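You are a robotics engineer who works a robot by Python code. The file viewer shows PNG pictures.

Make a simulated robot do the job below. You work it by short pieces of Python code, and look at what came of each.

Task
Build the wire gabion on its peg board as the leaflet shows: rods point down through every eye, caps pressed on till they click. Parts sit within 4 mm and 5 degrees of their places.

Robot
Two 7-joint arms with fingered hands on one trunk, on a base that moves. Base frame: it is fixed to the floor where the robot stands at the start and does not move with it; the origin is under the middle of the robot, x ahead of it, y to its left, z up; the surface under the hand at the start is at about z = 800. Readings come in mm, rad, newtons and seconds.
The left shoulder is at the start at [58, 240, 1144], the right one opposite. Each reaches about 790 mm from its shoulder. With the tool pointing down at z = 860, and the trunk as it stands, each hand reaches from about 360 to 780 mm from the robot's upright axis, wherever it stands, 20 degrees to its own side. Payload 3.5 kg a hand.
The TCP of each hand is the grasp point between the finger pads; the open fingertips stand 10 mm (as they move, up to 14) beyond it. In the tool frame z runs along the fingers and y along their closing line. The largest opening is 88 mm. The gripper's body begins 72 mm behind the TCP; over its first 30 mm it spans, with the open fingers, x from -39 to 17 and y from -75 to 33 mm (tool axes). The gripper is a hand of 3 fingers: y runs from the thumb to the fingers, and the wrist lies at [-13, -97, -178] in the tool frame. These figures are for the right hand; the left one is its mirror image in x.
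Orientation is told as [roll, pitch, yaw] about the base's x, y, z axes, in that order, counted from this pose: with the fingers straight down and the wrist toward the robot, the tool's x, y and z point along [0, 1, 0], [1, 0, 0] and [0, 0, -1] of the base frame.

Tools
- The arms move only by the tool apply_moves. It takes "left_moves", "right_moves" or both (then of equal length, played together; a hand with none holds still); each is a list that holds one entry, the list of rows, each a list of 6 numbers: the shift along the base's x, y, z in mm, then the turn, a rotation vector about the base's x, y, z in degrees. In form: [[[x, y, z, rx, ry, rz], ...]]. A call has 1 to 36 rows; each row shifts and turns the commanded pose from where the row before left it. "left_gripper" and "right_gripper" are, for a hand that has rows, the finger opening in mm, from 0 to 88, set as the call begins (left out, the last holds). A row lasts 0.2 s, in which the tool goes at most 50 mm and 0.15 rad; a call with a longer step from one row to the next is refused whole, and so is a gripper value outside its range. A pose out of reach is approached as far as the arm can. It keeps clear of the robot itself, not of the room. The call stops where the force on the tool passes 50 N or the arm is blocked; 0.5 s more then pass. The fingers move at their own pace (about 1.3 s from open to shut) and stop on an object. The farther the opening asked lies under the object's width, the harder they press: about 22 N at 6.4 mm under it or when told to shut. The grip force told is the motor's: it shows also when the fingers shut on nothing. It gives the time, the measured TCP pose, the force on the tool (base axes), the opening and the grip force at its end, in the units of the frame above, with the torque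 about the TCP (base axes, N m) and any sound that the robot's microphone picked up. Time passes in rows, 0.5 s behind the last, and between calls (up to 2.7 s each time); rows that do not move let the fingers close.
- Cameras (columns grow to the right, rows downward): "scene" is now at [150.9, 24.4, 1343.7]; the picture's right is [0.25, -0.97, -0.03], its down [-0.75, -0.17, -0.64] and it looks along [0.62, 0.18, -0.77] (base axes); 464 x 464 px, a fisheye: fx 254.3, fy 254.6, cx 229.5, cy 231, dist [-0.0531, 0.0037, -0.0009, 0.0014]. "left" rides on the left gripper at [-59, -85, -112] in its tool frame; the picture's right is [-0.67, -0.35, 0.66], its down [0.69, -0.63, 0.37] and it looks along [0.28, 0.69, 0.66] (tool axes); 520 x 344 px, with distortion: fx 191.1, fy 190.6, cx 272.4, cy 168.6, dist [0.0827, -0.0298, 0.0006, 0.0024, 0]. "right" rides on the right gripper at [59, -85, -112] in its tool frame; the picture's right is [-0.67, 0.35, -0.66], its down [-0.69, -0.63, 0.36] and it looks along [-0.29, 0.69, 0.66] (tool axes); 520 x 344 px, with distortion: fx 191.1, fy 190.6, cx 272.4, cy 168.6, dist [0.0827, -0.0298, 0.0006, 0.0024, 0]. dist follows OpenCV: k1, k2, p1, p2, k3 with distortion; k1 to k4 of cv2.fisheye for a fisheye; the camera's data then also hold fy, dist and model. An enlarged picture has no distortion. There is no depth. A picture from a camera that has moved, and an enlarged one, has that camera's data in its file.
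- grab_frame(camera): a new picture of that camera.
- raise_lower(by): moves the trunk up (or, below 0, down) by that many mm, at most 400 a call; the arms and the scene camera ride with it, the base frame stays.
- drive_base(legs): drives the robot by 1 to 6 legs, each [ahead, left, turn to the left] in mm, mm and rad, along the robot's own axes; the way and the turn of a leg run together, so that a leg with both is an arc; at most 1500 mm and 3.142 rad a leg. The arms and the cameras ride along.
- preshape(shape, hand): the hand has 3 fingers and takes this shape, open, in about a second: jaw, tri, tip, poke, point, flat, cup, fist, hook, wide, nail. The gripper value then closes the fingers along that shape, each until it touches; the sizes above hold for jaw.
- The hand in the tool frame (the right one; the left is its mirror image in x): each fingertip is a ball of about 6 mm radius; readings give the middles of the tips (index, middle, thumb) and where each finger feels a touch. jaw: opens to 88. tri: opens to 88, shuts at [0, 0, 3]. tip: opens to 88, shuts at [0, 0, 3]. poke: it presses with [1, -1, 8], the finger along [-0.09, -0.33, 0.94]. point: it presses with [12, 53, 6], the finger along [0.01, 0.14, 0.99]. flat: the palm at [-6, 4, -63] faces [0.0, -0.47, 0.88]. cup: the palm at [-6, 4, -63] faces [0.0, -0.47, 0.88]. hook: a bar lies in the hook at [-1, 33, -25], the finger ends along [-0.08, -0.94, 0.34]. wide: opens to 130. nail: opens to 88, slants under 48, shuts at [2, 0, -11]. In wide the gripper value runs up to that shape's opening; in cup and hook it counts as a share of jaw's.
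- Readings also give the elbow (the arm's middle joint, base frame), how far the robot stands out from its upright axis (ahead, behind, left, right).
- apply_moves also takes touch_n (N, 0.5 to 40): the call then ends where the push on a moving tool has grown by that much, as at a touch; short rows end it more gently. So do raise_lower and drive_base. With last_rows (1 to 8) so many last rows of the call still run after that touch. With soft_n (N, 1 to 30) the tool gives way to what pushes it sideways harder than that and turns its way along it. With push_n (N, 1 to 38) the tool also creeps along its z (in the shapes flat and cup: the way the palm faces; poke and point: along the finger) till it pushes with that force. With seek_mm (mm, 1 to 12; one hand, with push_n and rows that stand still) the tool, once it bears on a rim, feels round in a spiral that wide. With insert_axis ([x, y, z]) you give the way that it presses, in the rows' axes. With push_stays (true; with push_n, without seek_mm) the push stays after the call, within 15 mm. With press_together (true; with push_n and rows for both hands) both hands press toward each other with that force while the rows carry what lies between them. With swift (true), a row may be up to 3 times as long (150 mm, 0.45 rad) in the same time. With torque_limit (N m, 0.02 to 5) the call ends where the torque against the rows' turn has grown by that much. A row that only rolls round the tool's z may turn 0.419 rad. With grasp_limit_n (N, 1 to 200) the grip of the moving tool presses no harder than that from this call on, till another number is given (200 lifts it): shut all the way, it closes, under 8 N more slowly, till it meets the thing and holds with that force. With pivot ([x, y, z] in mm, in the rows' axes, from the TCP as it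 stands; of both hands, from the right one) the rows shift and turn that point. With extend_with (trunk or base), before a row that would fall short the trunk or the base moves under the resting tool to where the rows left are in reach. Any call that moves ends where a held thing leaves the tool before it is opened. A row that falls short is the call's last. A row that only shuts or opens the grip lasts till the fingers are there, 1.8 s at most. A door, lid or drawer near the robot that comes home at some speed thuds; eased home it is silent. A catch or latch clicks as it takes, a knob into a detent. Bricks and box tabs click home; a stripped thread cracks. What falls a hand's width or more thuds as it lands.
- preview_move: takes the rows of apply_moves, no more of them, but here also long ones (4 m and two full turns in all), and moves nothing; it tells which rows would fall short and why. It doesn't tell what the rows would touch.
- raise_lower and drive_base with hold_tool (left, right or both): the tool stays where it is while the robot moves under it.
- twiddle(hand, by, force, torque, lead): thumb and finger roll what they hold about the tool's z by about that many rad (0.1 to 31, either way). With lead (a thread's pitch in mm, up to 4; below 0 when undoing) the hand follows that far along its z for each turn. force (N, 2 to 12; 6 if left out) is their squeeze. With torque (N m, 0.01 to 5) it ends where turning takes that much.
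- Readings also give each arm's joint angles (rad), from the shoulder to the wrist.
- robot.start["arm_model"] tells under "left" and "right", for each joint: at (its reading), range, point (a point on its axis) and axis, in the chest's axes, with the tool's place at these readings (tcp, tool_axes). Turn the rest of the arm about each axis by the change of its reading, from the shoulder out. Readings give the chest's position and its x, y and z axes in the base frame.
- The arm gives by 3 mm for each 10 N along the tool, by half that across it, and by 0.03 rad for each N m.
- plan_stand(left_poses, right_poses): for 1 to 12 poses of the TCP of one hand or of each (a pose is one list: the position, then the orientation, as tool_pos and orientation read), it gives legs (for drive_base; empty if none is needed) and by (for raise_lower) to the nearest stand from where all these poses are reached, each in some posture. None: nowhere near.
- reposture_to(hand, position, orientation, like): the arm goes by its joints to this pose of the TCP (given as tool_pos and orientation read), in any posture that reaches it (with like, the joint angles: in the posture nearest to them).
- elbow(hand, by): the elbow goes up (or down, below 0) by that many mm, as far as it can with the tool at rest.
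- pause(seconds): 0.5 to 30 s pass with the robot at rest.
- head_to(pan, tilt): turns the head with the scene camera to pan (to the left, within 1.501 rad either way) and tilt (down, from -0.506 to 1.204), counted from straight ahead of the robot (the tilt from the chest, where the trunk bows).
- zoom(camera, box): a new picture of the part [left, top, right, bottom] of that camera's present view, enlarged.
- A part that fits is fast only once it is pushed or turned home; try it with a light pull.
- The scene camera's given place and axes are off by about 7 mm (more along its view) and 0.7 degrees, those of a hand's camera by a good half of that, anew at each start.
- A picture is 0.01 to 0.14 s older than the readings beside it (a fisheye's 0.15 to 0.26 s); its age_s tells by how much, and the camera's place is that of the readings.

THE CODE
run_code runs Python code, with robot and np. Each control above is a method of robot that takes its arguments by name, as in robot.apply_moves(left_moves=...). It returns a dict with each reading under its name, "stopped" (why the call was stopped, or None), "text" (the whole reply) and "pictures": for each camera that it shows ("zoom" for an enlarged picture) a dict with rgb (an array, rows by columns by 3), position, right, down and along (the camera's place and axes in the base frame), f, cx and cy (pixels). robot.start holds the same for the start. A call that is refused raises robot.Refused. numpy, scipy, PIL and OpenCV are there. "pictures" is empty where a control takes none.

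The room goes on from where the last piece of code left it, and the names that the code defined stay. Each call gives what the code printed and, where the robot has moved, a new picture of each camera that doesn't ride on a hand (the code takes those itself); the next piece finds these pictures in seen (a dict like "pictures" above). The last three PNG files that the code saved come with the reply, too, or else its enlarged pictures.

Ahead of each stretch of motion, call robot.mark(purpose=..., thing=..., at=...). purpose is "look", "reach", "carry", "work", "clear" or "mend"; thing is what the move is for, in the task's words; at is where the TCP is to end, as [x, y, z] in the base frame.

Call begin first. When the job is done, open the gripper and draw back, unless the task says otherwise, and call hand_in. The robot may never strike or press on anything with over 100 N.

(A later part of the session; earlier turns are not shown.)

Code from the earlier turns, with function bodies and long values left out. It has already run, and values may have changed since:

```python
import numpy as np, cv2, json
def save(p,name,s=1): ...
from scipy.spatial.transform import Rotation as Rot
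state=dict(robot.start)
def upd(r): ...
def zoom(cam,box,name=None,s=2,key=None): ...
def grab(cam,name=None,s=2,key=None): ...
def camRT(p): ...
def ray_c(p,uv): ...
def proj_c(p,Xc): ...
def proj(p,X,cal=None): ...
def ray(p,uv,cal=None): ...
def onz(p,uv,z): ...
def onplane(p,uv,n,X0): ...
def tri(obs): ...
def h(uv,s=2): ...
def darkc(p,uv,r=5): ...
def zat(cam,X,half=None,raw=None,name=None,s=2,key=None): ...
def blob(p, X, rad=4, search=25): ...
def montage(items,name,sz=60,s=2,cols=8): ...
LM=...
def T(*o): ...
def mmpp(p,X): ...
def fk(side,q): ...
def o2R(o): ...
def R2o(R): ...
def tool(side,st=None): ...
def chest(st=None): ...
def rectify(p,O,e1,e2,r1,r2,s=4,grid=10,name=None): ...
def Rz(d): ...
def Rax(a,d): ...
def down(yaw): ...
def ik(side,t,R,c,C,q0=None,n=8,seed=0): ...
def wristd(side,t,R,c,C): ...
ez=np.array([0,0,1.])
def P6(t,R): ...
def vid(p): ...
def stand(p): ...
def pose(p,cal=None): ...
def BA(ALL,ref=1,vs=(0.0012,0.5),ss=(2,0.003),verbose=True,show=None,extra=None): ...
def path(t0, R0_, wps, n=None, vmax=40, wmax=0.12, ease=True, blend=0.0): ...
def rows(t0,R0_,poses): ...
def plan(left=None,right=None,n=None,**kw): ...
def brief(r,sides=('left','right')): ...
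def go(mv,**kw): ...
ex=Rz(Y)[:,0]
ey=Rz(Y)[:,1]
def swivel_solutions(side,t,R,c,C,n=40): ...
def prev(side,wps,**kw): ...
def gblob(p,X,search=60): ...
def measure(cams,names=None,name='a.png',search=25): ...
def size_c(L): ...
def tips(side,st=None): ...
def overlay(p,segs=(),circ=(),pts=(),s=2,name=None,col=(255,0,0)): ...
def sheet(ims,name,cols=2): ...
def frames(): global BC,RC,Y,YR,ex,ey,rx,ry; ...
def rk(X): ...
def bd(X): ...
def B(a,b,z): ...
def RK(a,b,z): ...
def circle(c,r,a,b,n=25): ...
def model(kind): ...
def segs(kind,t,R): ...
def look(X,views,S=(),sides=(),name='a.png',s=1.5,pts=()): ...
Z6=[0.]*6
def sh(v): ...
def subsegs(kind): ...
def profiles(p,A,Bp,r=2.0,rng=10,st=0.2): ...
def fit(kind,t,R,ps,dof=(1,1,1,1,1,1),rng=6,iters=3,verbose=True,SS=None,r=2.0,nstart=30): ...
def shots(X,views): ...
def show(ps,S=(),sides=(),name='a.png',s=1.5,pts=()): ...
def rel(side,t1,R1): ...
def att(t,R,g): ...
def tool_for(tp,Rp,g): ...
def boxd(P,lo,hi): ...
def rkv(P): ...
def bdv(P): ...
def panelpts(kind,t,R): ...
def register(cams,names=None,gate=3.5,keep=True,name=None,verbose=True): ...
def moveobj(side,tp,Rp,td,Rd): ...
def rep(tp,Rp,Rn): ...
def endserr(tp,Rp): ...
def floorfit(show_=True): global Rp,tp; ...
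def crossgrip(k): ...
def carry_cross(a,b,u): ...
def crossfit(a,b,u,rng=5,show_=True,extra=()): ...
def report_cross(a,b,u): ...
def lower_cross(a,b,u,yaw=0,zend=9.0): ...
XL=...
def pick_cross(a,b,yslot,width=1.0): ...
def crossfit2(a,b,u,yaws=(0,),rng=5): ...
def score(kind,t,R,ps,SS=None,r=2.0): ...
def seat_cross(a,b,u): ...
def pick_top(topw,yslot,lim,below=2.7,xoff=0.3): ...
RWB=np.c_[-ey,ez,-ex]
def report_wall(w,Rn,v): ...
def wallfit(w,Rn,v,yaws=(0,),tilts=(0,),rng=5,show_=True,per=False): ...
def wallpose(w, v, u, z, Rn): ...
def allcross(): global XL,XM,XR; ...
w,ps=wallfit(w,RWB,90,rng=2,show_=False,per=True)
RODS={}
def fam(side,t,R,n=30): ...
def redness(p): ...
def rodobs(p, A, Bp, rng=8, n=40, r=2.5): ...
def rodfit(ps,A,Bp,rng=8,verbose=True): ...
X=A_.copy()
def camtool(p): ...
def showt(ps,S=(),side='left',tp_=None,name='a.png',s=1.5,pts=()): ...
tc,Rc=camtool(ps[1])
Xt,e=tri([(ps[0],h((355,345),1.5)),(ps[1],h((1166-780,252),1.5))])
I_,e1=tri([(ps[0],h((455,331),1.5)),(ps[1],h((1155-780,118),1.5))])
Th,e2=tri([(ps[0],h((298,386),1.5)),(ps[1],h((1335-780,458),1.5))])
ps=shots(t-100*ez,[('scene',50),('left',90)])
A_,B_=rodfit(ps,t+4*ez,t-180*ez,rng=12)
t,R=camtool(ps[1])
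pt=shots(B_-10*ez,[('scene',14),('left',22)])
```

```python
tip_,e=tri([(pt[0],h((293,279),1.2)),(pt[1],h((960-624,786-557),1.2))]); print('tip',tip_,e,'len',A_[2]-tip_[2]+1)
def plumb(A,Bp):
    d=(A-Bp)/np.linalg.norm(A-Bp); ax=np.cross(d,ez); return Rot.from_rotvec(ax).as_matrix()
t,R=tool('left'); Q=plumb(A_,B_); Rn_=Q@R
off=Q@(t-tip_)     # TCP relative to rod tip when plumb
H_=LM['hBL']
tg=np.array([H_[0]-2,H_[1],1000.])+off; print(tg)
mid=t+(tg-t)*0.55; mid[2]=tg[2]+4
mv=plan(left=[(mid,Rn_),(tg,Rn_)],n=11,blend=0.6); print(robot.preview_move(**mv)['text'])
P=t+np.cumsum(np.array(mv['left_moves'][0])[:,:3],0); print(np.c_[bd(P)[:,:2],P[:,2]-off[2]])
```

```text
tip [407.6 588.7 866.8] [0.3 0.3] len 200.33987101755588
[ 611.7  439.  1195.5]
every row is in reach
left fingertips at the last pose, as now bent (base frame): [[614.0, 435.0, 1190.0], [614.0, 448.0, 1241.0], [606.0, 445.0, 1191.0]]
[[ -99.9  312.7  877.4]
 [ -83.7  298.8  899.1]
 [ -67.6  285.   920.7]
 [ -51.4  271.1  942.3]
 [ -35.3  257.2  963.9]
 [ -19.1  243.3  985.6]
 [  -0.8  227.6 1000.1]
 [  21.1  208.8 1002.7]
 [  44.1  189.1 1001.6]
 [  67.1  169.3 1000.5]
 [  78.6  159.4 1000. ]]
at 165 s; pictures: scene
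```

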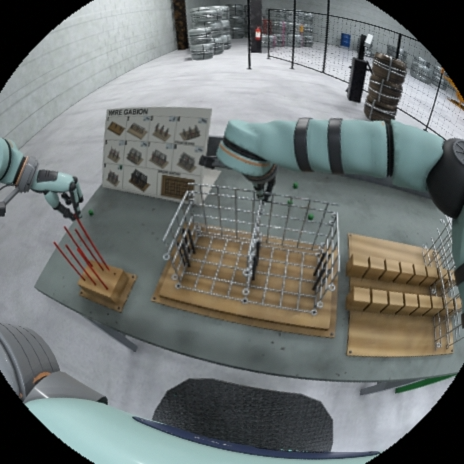

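```python
r=go(mv); print(state['left_fingertips'])
def rodnow(side='left',cams=None,L=200,top=5.0,rng=12):
    t,R=tool(side)
    ps=shots(t-110*ez,[('scene',60),(side,90)])
    A,Bq=rodfit(ps,t+top*ez,t+(top-L+12)*ez,rng=rng)
    d=(Bq-A)/np.linalg.norm(Bq-A); return A,A+d*L,ps
register(['scene','left','right'],verbose=True)
A_,tip_,ps=rodnow(); print('top',bd(A_),'tip',bd(tip_))
w,_=wallfit(w,RWB,90,rng=2,show_=False)
pt=shots(B(80,160,160),[('scene',20),('left',30),('right',50)])
show([ps[0]]+pt,[np.array([A_,tip_])],s=1.2)
```

```text
stopped: None clock 167.7
left [612.3, 440.8, 1194.2] [-0.57, -1.83, -45.15] F [0.7, -0.1, 0.9] M [-0.01, -0.02, 0.0] w 0.5 g 5.8 q [2.065, 1.375, -1.518, 1.536, 2.564, -1.332, 0.087] elb [291.9, 635.2, 1300.7]
  > left_touch: [[-0.6, 0.6, 3.8], -, [-0.2, -3.9, 3.4]]
  > right_touch: [[4.5, -0.5, -9.2], [-10.5, 5.4, -9.5], -]
  > left joints allow a turn about the tool's z of: [0.698, -2.443]
[[-0.9, 5.3, 3.9], [7.0, -3.4, -47.0], [0.0, -8.2, 3.4]]
scene fix [-0.3  0.4 -0.3] [ 0.5 -0.2 -0. ] {'sFL': 0.1, 'sFR': 0.2, 'rFL': 0.1, 'rFR': 0.1, 'rBL': 0.2, 'bFL': 0.2, 'bFR': 0.1, 'bBR': 0.1}
left fix [-1.2  0.3 -1.8] [-0.1 -1.1 -0.7] {'sFR': 0.1, 'sBL': 0.2}
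n [35, 35] rms 0.06 width 4.1 lean [ 0.9 -0.3]
top [ 77.6 159.6 379.7] tip [ 74.4 161.  179.7]
score 0.185
bottom [ 3.4 -0.6  2.1] top [  2.3  -0.6 170.1] rot [0.38, 1.19, 0.01] | bottom L [  0.1 159.3   2.1] R [   6.7 -160.6    2.2]
at 168 s; pictures: scene, a.png
```

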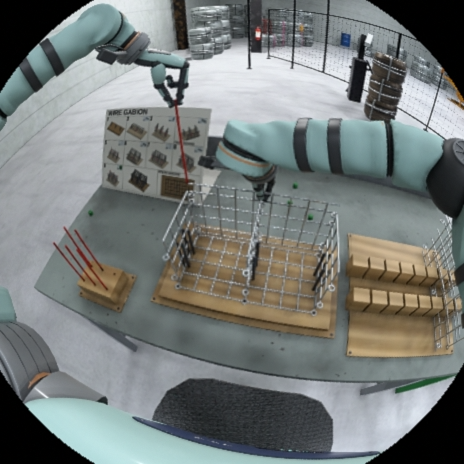

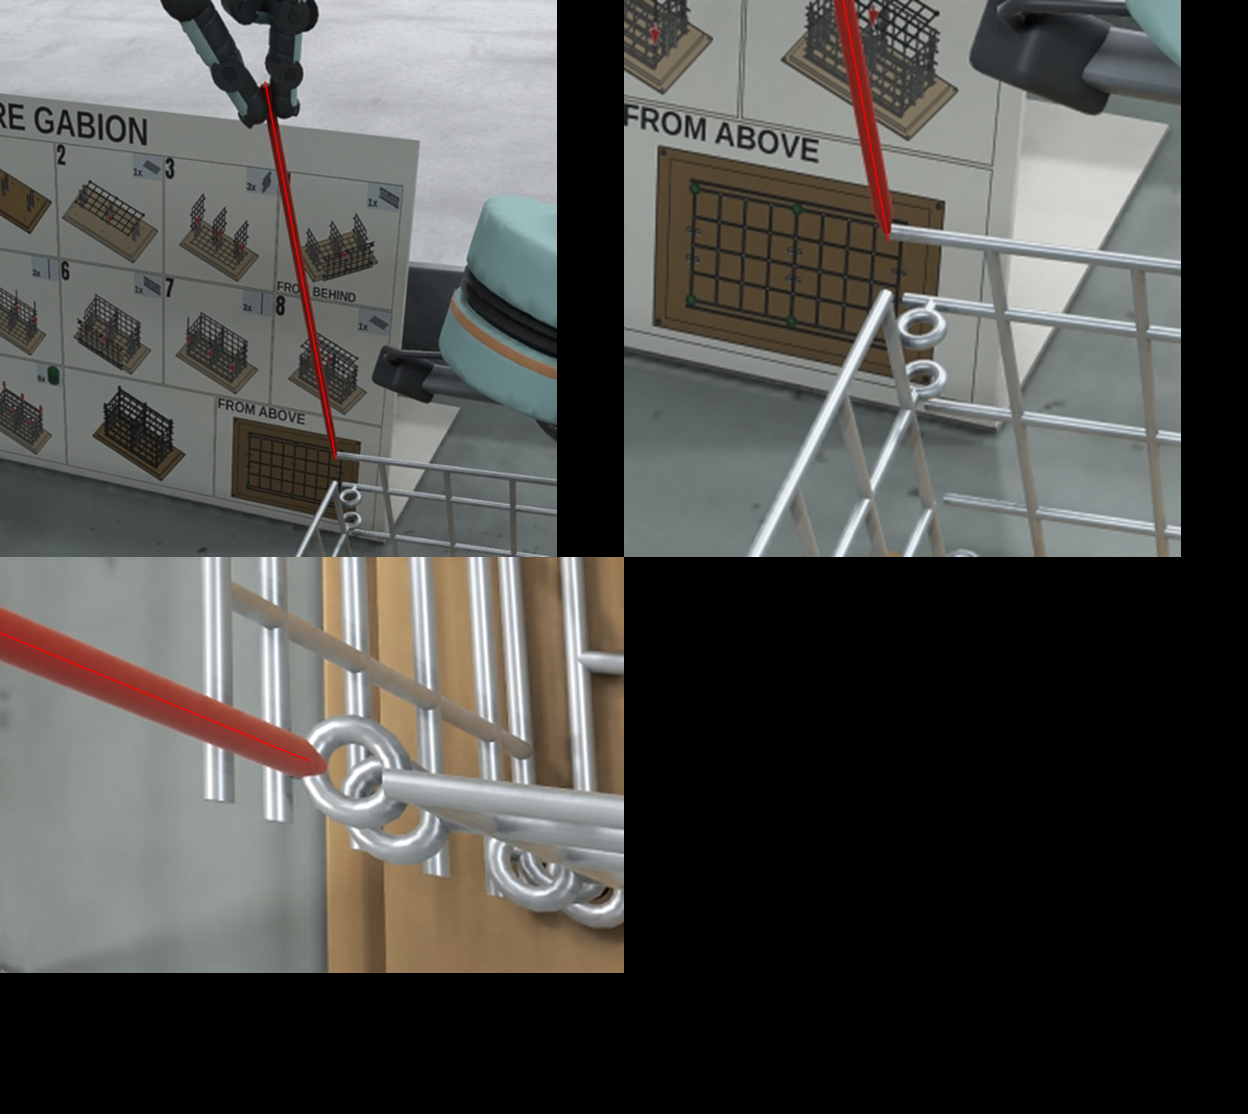

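```python
def T2(pa,ua,pb,ub,s=1.2):
    X,e=tri([(pa,h(ua,s)),(pb,h(ub,s))]); return bd(X),e.round(2)
print('wall eye',T2(pt[0],(921-624,327),pt[1],(358,771-557)))
print('cross eye',T2(pt[0],(924-624,378),pt[1],(394,811-557)))
print('tip',T2(pt[0],(889-624,236),pt[1],(322,766-557)))
ps=shots(w[0]+84*ez,[('scene',85),('left',100)])
w=fit('wall',*w,ps,rng=2,verbose=False); report_wall(w,RWB,90)
def eyes(kind,X):
    return np.array([bd(X[0]+X[1]@c) for c,a in model(kind)[1]])
print(eyes('wall',w)); allcross(); print(eyes('cross',XL))
```

```text
wall eye (array([ 78. , 158.6, 146.9]), array([0.2, 0.2]))
cross eye (array([ 79.3, 161.6, 126. ]), array([0.4, 0.4]))
tip (array([ 72.8, 160.8, 181.8]), array([1.1, 1.1]))
bottom [ 2.2 -0.7  2.5] top [  1.8  -0.7 170.5] rot [0.15, 1.14, -0.01] | bottom L [ -1.  159.3   2.6] R [   5.4 -160.7    2.5]
[[  79.   159.1   26.5]
 [  78.7  159.   146.5]
 [  82.2   -0.9   26.5]
 [  81.8   -0.9  146.5]
 [  85.3 -160.9   26.5]
 [  85.  -160.9  146.5]]
L bottom [-0.8  0.6  5. ] top [ -0.2   1.2 165. ] rot [-0.23, 0.83, -0.23]
M bottom [0.8 0.9 6.7] top [  0.8   1.  166.7] rot [-0.01, 0.29, 0.03]
R bottom [ 0.1 -0.6  6. ] top [ -0.3  -0.7 166. ] rot [0.06, -0.04, 0.15]
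[[-80.7 159.6  45.3]
 [-80.4 159.9 125.3]
 [ 79.3 161.9  44.7]
 [ 79.6 162.2 124.7]]
at 168 s; pictures: 1961_zoom.png, 1963_zoom.png, 1966_zoom.png
```

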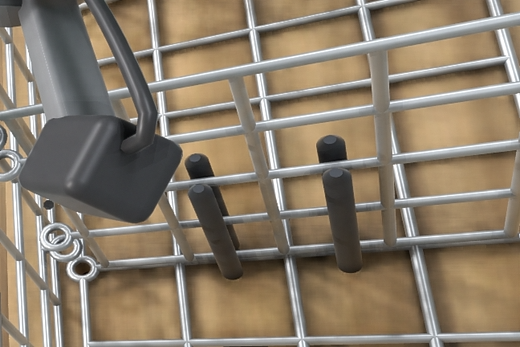

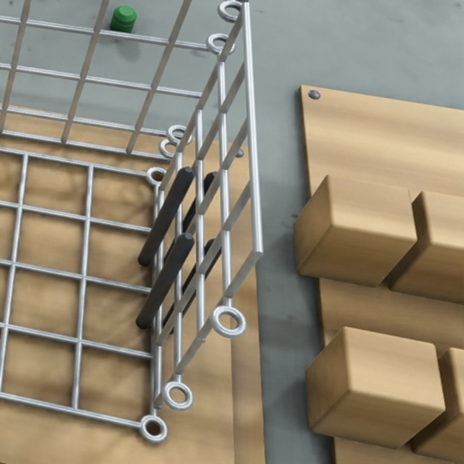

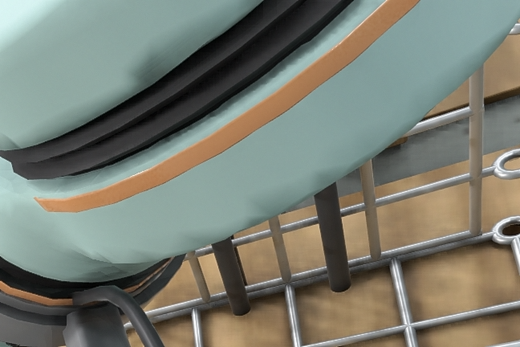

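```python
def aim(side,A,tip,target,gain=1.0):
    t,R=tool(side); Q=plumb(A,tip); Qg=Rot.from_rotvec(Rot.from_matrix(Q).as_rotvec()*gain).as_matrix()
    return target+Q@(t-tip),Qg@R
tipm=B(73.8,160.9,180.5)
tg,Rn_=aim('left',A_,tipm,B(79,160,155),1.2)
t,R=tool('left'); print(tg-t)
mv=plan(left=[(t+(tg-t)*[0.8,0.8,0.3],Rn_),(tg,Rn_)],n=4); r=go(mv)
register(['scene','left'],verbose=False)
A_,tip_,ps=rodnow(); print('top',bd(A_),'tip',bd(tip_))
pt=shots(B(80,160,150),[('scene',14),('left',22)])
show(pt,[np.array([A_,tip_])],s=1.2)
```

```text
[  1.5   0.5 -25.4]
stopped: None clock 168.9
left [613.1, 439.7, 1167.8] [0.06, -2.98, -45.15] F [-0.5, 1.0, -0.3] M [0.01, -0.01, 0.01] w 0.5 g 5.2 q [2.004, 1.407, -1.511, 1.609, 2.492, -1.227, 0.056] elb [286.8, 643.4, 1290.5]
  > left_touch: [[-1.0, 1.0, 3.6], -, [0.6, -4.5, 2.7]]
  > right_touch: [[4.9, -0.5, -10.1], [-10.1, 5.2, -9.2], -]
  > left joints allow a turn about the tool's z of: [0.698, -2.443]
n [37, 33] rms 0.06 width 4.1 lean [ 0.2 -0.7]
top [ 78.5 160.3 353.3] tip [ 78.1 162.7 153.3]
at 169 s; pictures: scene, a.png
```

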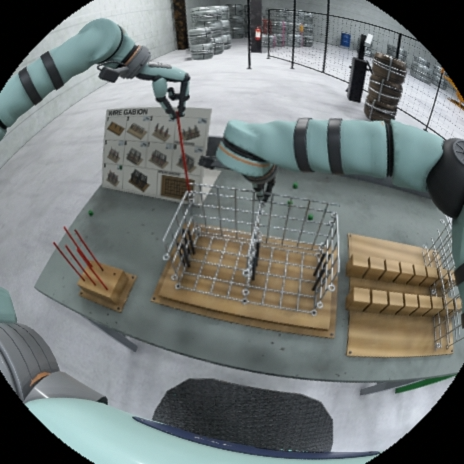

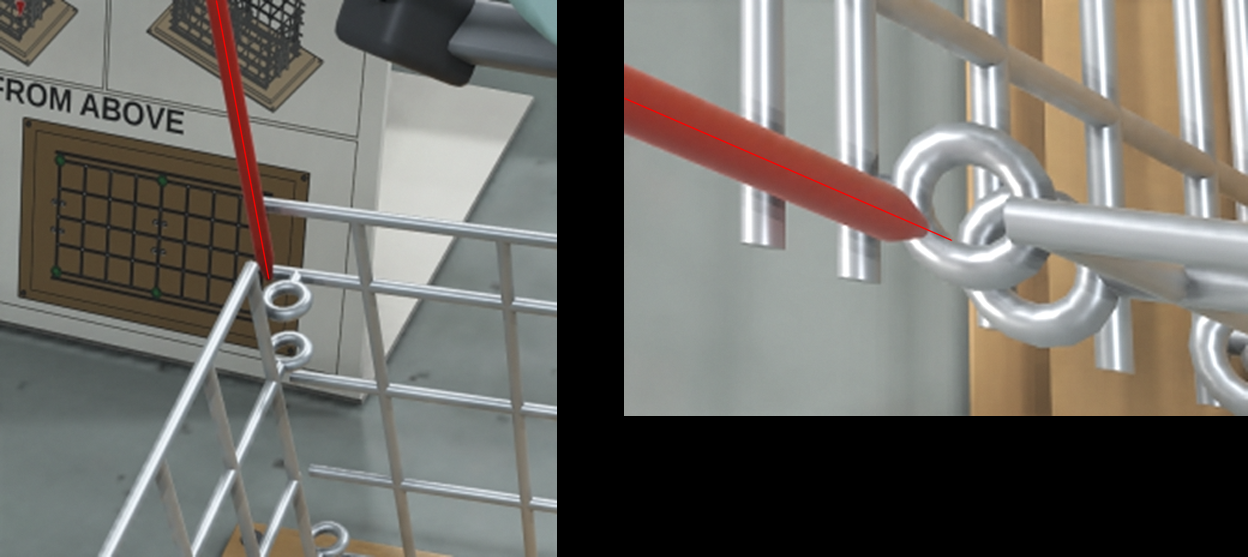

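```python
e_=T2(pt[0],(288,299),pt[1],(974-624,207)); t_=T2(pt[0],(269,278),pt[1],(923-624,229)); print(e_,t_,e_[0]-t_[0])
print(T2(pt[0],(289,350),pt[1],(1039-624,268)))
pr=zat('right',B(80,160,150),half=30); print(pr is None)
if pr: show([pr],[np.array([A_,tip_])],s=1.5)
```

```text
(array([ 78.6, 158.6, 145.9]), array([0.3, 0.3])) (array([ 80.3, 162.6, 152.1]), array([0.9, 0.9])) [-1.7 -4.  -6.2]
(array([ 79.1, 161.6, 125.9]), array([0.3, 0.3]))
True
at 169 s; pictures: none, as the robot has not moved
```

```python
robot.mark(purpose='work',thing='first back rod through the left eyes',at=[613,440,1002])
r=go({'left_moves':[[sh(-0.5*ex-3.3*ey),sh(-5*ez),sh(-5*ez),sh(-5*ez+1*ey+0.4*ex),sh(-5*ez+1*ey+0.4*ex),sh(-5*ez+1*ey+0.3*ex),sh(-5*ez),sh(-5*ez),sh(-5*ez)]]},touch_n=3.5); print(state['left_fingertips'])
register(['scene','left'],verbose=False)
A_,tip_,ps=rodnow(); print('top',bd(A_),'tip',bd(tip_))
pt=shots(B(80,160,135),[('scene',14),('left',22)])
show(pt,[],s=1.2)
```

```text
stopped: None clock 171.1
left [613.8, 439.2, 1128.4] [0.06, -2.98, -45.15] F [-0.4, 0.0, -1.4] M [0.04, 0.0, -0.02] w 0.5 g 5.3 q [1.92, 1.419, -1.511, 1.677, 2.414, -1.119, 0.026] elb [289.4, 651.1, 1277.4]
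  > left_touch: [[-0.1, 0.9, 3.9], -, [-0.7, -4.2, 3.0]]
  > right_touch: [[5.4, 0.1, -9.4], [-10.4, 5.1, -9.4], -]
  > left joints allow a turn about the tool's z of: [0.873, -2.618]
[[-0.9, 5.3, 3.9], [6.7, -2.8, -48.8], [0.0, -8.2, 3.4]]
n [32, 29] rms 0.06 width 4.2 lean [ 0.7 -0.2]
top [ 79.5 159.2 313.9] tip [ 77.3 160.2 113.9]
at 171 s; pictures: scene, a.png
```

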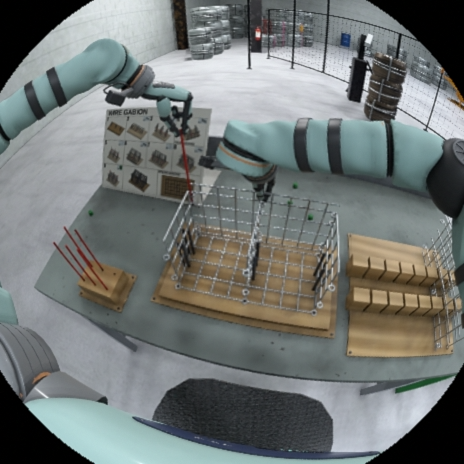

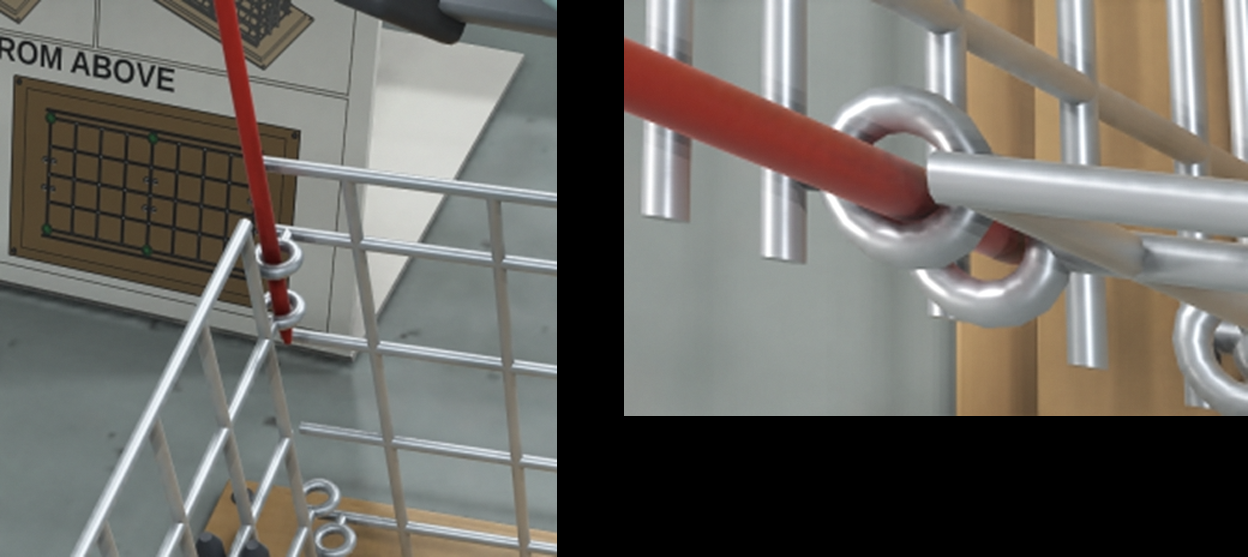

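```python
rws=[sh(-10*ez+0.3*ey),sh(-10*ez+0.3*ey)]+[sh(-10*ez)]*10+[sh(-3*ez)]
r=go({'left_moves':[rws]},touch_n=3.5); print(state['left_fingertips'])
pt=shots(B(80,160,25),[('scene',16),('left',22)])+shots(B(80,160,170),[('scene',16),('left',50)])
show(pt,[],s=1.2)
```

```text
stopped: stopped in row 8 (left hand): the force on the tool changed by as much as was asked; the commanded pose now lies on the row's line, as far along as the tool got clock 174.7
left [613.3, 440.4, 1061.4] [0.06, -2.98, -45.15] F [-0.6, 0.1, -0.3] M [0.02, -0.01, 0.01] w 0.5 g 5.3 q [1.815, 1.426, -1.566, 1.758, 2.292, -0.93, -0.037] elb [289.0, 658.7, 1253.9]
  > left_touch: [[-0.8, 1.1, 2.6], -, [-1.1, -3.1, 2.9]]
  > left joints allow a turn about the tool's z of: [1.047, -2.618]
  > stopped in row 8 (left hand): the force on the tool changed by as much as was asked; the commanded pose now lies on the row's line, as far along as the tool got
[[-1.6, 4.0, 4.4], [6.7, -2.8, -48.8], [-0.6, -6.4, 2.6]]
at 175 s; pictures: scene, a.png
```

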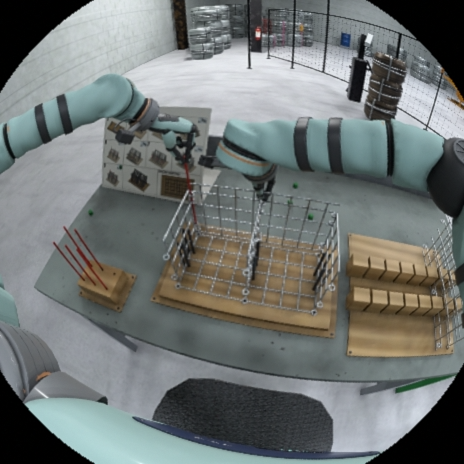

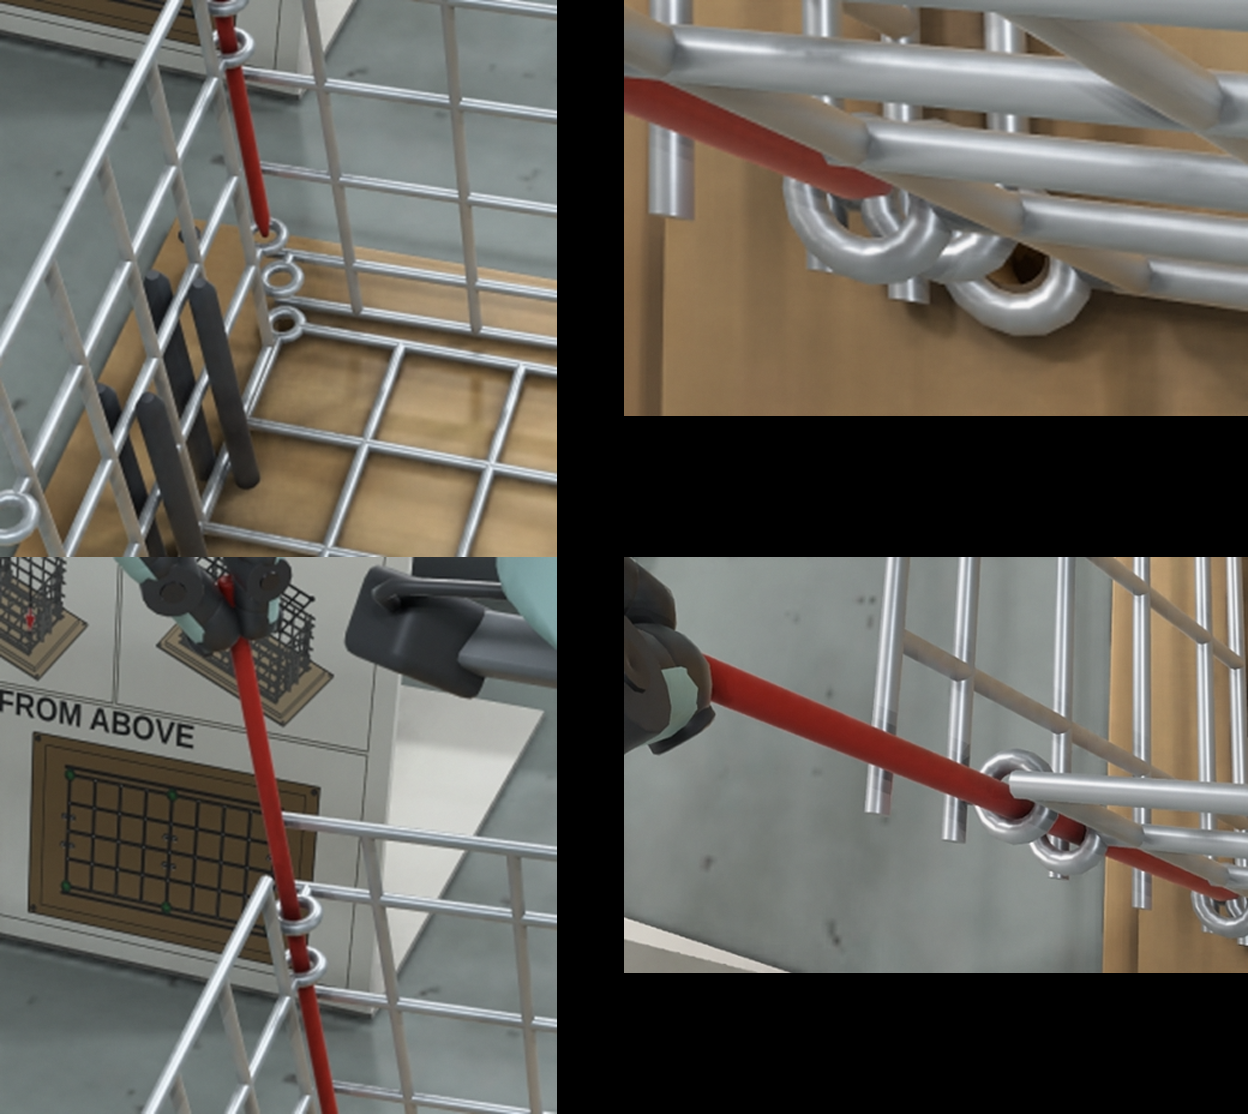

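```python
register(['scene','left'],verbose=True)
pt=shots(B(80,160,35),[('scene',8),('left',16)])
A_,tip_,ps=rodnow(top=9); print('top',bd(A_),'tip',bd(tip_))
show(pt,[],s=1.5)
```

```text
scene fix [-0.7  0.  -0. ] [ 0.  -0.1  0. ] {'sFL': 0.3, 'sFR': 0.2, 'rFL': 0.1, 'rBL': 0.1, 'bFL': 0.1, 'bFR': 0.1, 'bBR': 0.0}
left fix [-1.2  0.3 -0.4] [-0.1 -0.5 -0.1] {'sBL': 0.1}
n [26, 15] rms 0.05 width 4.2 lean [0.8 0.1]
top [ 79.3 160.2 250.9] tip [ 76.5 160.   50.9]
at 175 s; pictures: a.png
```

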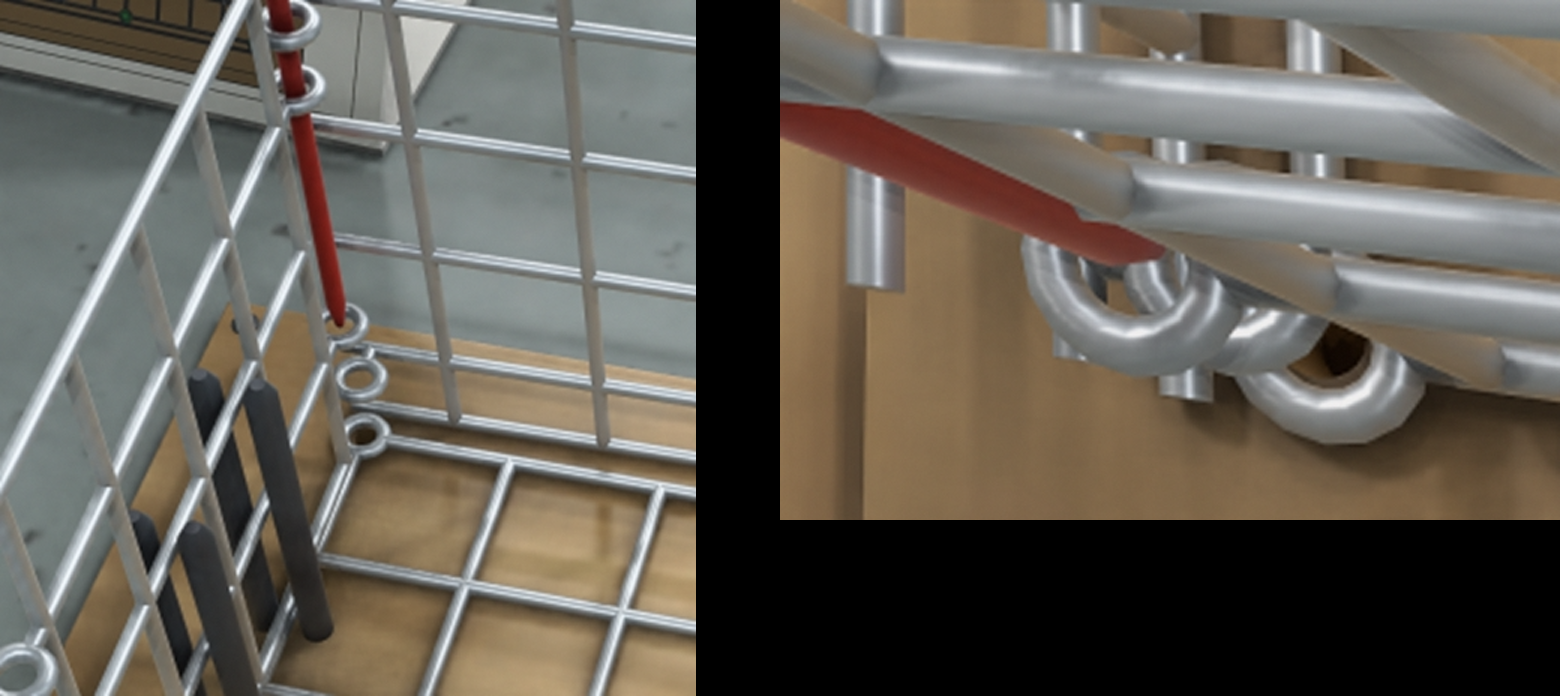

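```python
rws=[sh(-2.6*ex-1.0*ey+0.5*ez),sh(-5*ez),sh(-5*ez),sh(-10*ez+0.5*ey),sh(-10*ez+0.5*ey+0.4*ex),sh(-10*ez+0.4*ex),sh(-10*ez),sh(-5*ez),sh(-5*ez+1.2*ex)]
r=go({'left_moves':[rws]},touch_n=3.5); print(state['left_fingertips'])
pt=shots(B(80,160,25),[('scene',16),('left',22)])+shots(B(80,160,170),[('scene',16),('left',50)])
show(pt,[],s=1.2)
```

```text
stopped: stopped in row 8 (left hand): the force on the tool changed by as much as was asked; the commanded pose now lies on the row's line, as far along as the tool got clock 177.6
left [612.6, 439.3, 1016.3] [0.06, -2.98, -45.15] F [-1.0, -0.7, -0.3] M [-0.03, -0.01, 0.02] w 0.5 g 5.2 q [1.716, 1.408, -1.573, 1.785, 2.192, -0.815, -0.063] elb [295.3, 657.9, 1236.7]
  > right_touch: [[4.8, -0.1, -11.3], -, -]
  > left joints allow a turn about the tool's z of: [1.222, -1.047]
  > stopped in row 8 (left hand): the force on the tool changed by as much as was asked; the commanded pose now lies on the row's line, as far along as the tool got
[[-2.4, 1.3, 2.7], [6.7, -2.8, -48.8], [0.3, -2.1, 1.9]]
at 178 s; pictures: scene, a.png
```

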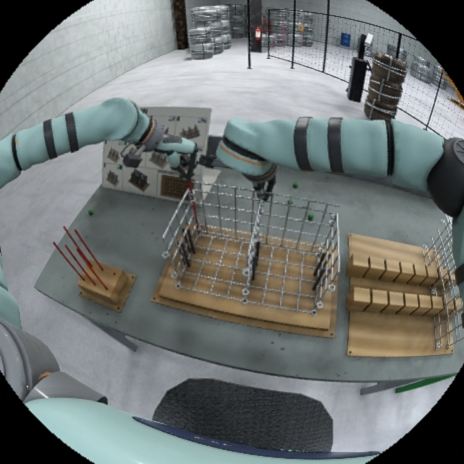

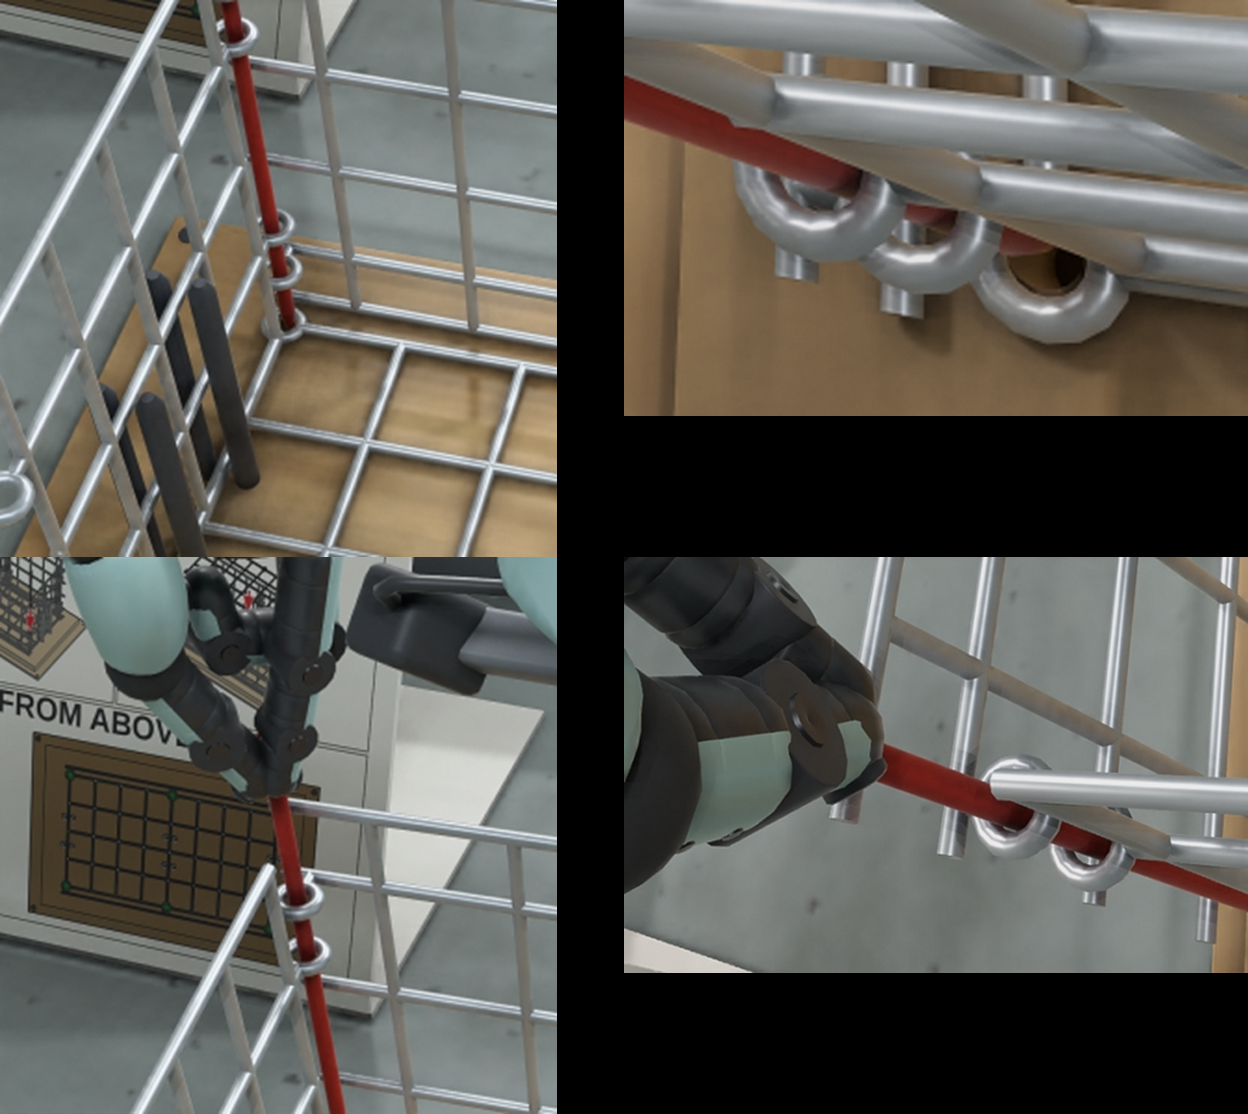

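```python
register(['scene','left'],verbose=True)
ps=shots(B(80,160,100),[('scene',40),('left',70)])
A_,B_=rodfit(ps,B(80,160,200),B(80,160,10),rng=6); print(bd(A_),bd(B_)); t,R=camtool(ps[1]); print('top in tool',R.T@(A_-t))
ps=shots(w[0]+84*ez,[('scene',85),('left',130)])
w=fit('wall',*w,ps,rng=3,verbose=False); report_wall(w,RWB,90); print(eyes('wall',w))
ps=shots(XL[0]+80*ez,[('scene',45),('left',130)]); XL=fit('cross',*XL,ps,rng=3,verbose=False); report_cross(*XL,160); print(eyes('cross',XL))
pt=shots(B(80,160,5),[('scene',5),('left',12)])+shots(B(80,160,200),[('scene',10),('left',40)])
show(pt,[],s=1.2,pts=[LM['hBL']])
```

```text
scene fix [-0.5 -0.1 -0.2] [ 0.1 -0.1 -0.1] {'sFL': 0.3, 'sFR': 0.1, 'sBL': 1.5, 'rFL': 0.0, 'rFR': 0.0, 'rBL': 0.3, 'bFL': 0.2, 'bFR': 0.2, 'bBR': 0.0}
left fix [ 0.3 -0.4  0.1] [0.2 0.1 0.1] {'sBL': 0.0}
n [29, 4] rms 0.04 width 4.1 lean [1.7 0.7]
[ 86.  161.1 200. ] [ 80.3 159.3  10. ]
top in tool [ 5.8  3.4 -3.5]
bottom [-0.2  0.2  3.3] top [  1.9   0.2 171.3] rot [-0.72, -0.65, -0.01] | bottom L [  1.6 160.2   3.3] R [  -2.  -159.8    3.3]
[[  81.9  160.3   27.4]
 [  83.4  160.3  147.4]
 [  80.1    0.3   27.4]
 [  81.6    0.3  147.4]
 [  78.3 -159.7   27.4]
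 [  79.8 -159.7  147.4]]
bottom [2.3 0.3 6.5] top [  3.3   1.3 166.5] rot [-0.39, -0.22, -0.36]
[[-77.4 160.8  47. ]
 [-76.9 161.4 127. ]
 [ 82.6 160.2  46. ]
 [ 83.1 160.8 126. ]]
at 178 s; pictures: a.png
```

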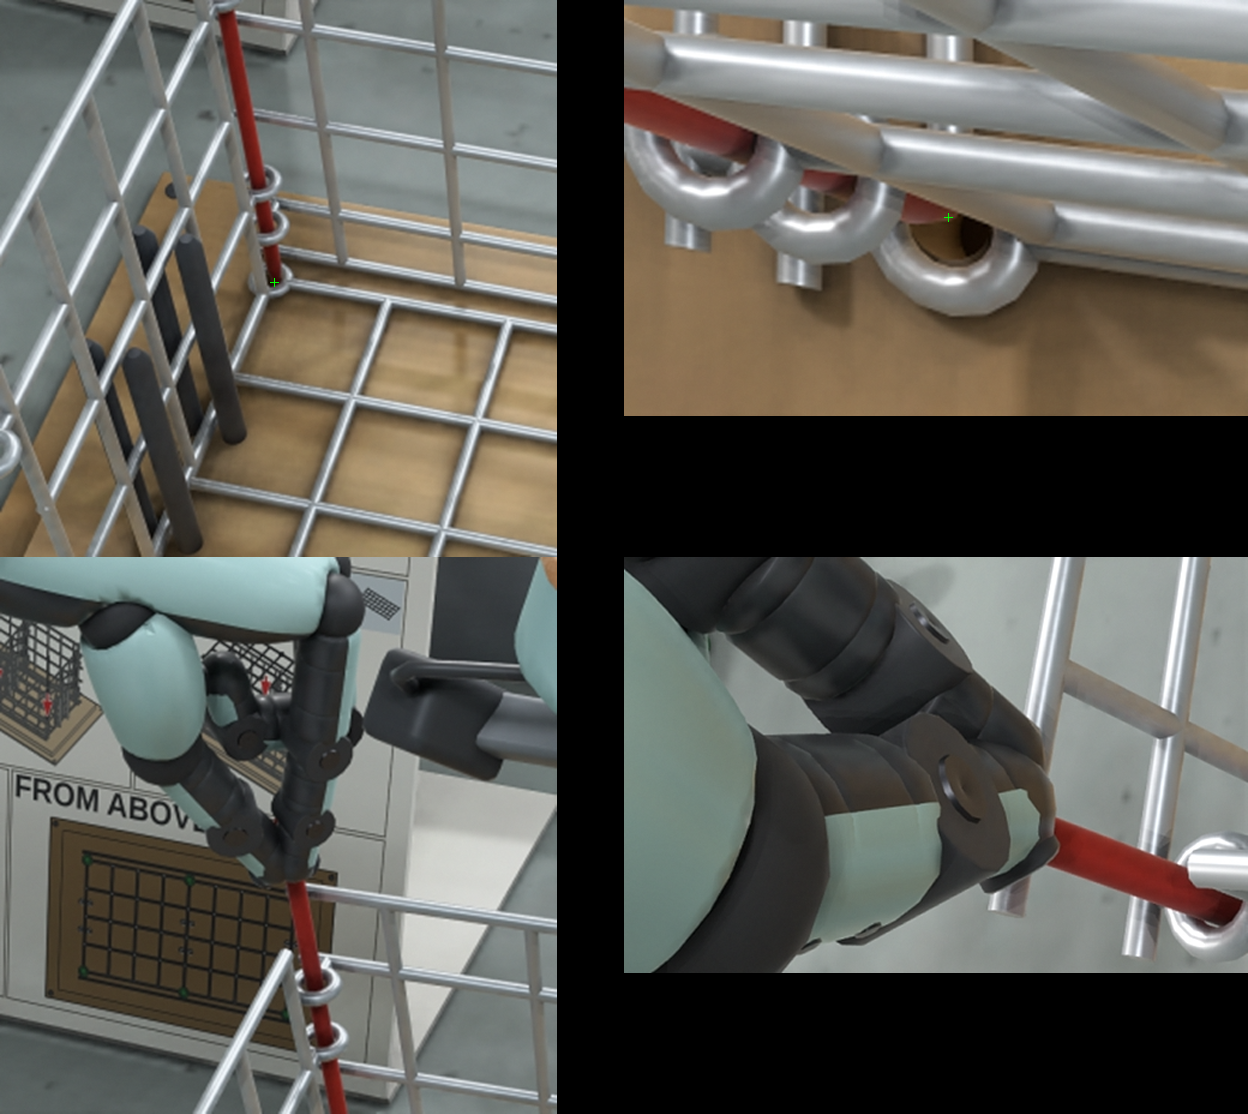

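```python
robot.mark(purpose='mend',thing='first back rod',at=[617,442,1018])
t,R=tool('left')
r=go({'left_moves':[[Z6,sh(R@[1.5,0.5,0]+0.5*ez),sh(R@[3.5,1.5,0]+1*ez)]]},left_gripper=16); print(state['left_fingertips'])
register(['scene','left'],verbose=False)
pt=shots(B(83,160,200),[('scene',10),('left',40)])+shots(B(80,160,5),[('scene',5),('left',12)])
ps=shots(B(80,160,130),[('scene',40),('left',70)])
A_,B_=rodfit(ps,B(84,161,200),B(80,160,10),rng=6); print(bd(A_),bd(B_)); t,R=camtool(ps[1]); print('top in tool',R.T@(A_-t))
showt(pt,[],s=1.2)
```

```text
stopped: None clock 179.2
left [617.3, 441.1, 1017.3] [0.0, -3.09, -45.15] F [-0.1, -0.2, 0.5] M [0.02, 0.02, -0.02] w 16.7 g 0.0 q [1.712, 1.4, -1.564, 1.761, 2.211, -0.829, -0.08] elb [295.0, 656.0, 1237.0]
  > left joints allow a turn about the tool's z of: [1.222, -1.92]
[[0.3, 13.8, 4.0], [7.4, -2.4, -40.7], [-0.6, -14.9, 1.4]]
n [29, 21] rms 0.05 width 4.1 lean [ 1.2 -0.1]
[ 84.5 160.  200. ] [ 80.5 160.6  10. ]
top in tool [-1.1  0.8 -2.3]
at 179 s; pictures: scene, a.png
```

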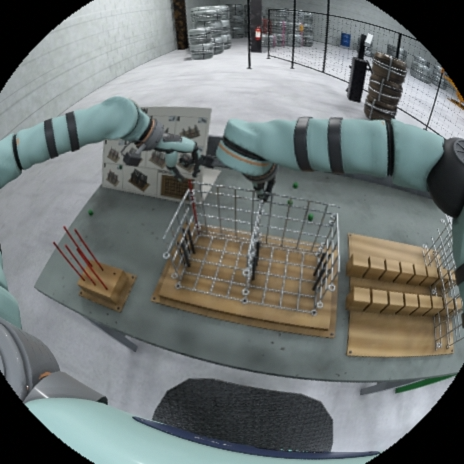

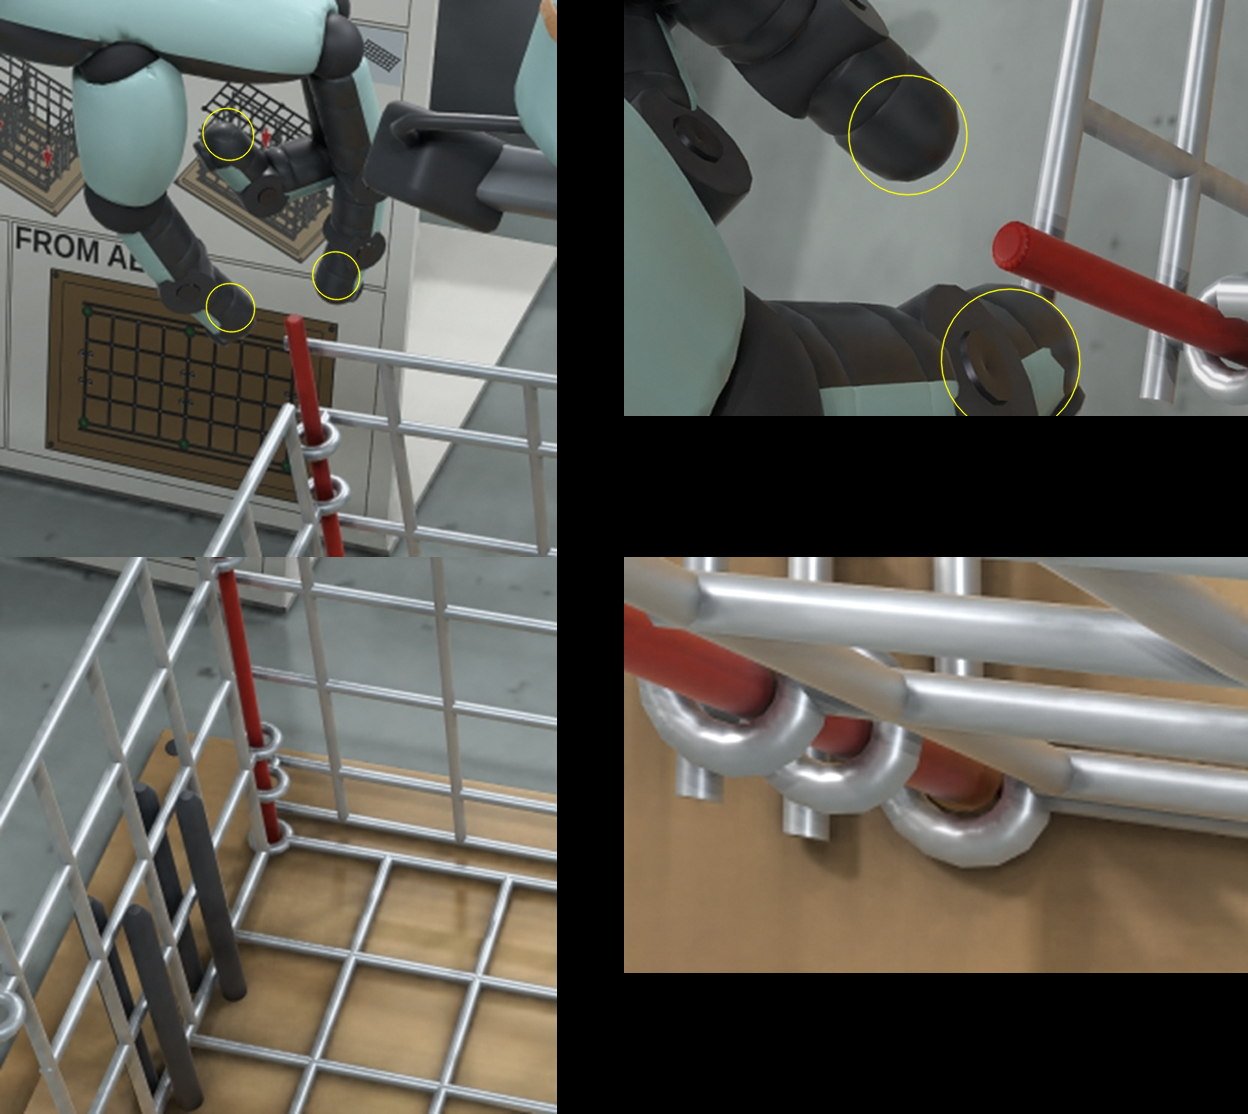

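```python
top_,e=tri([(pt[0],h((294,319),1.2)),(pt[1],h((1010-624,245),1.2))]); print(bd(top_),e)
tc,Rc=camtool(pt[1]); print('in tool',Rc.T@(top_-tc))
d=top_-(tc+Rc@[-0.4,-0.8,-2.5]); print(d)
r=go({'left_moves':[[sh(d*0.5),sh(d*0.5)]]},left_gripper=10,touch_n=3)
r=go({'left_moves':[[Z6,Z6]]},left_gripper=0,grasp_limit_n=6); print(state['left_fingertips'])
pt=shots(B(83,160,185),[('scene',10),('left',40)]); showt(pt,[],s=1.2)
```

```text
[ 84.9 159.9 186.1] [0.4 0.4]
in tool [-0.9  0.4 11.6]
[  0.9  -1.7 -14. ]
stopped: None clock 180.4
left [618.8, 440.7, 1002.2] [0.0, -2.98, -45.15] F [0.5, -0.1, 0.1] M [0.04, -0.01, -0.01] w 11.0 g 0.2 q [1.686, 1.386, -1.569, 1.763, 2.178, -0.792, -0.084] elb [300.6, 660.0, 1232.3]
  > left joints allow a turn about the tool's z of: [1.222, -1.047]
stopped: None clock 181.9
left [618.6, 440.7, 1002.1] [0.0, -2.98, -45.15] F [-0.2, 1.6, -0.6] M [0.01, 0.01, 0.01] w 9.6 g 5.8 q [1.686, 1.386, -1.569, 1.765, 2.176, -0.792, -0.082] elb [300.6, 660.0, 1232.3]
  > left_mean force: [-0.15, 0.2, -0.13]
  > left_touch: [[-0.7, 2.2, 1.8], -, [-1.1, -2.6, 1.8]]
  > right_mean force: [0.1, -0.03, -0.75]
  > left joints allow a turn about the tool's z of: [1.222, -1.047]
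[[-0.9, 6.3, 2.0], [7.4, -3.1, -45.9], [0.5, -8.1, 1.6]]
at 182 s; pictures: scene, a.png
```

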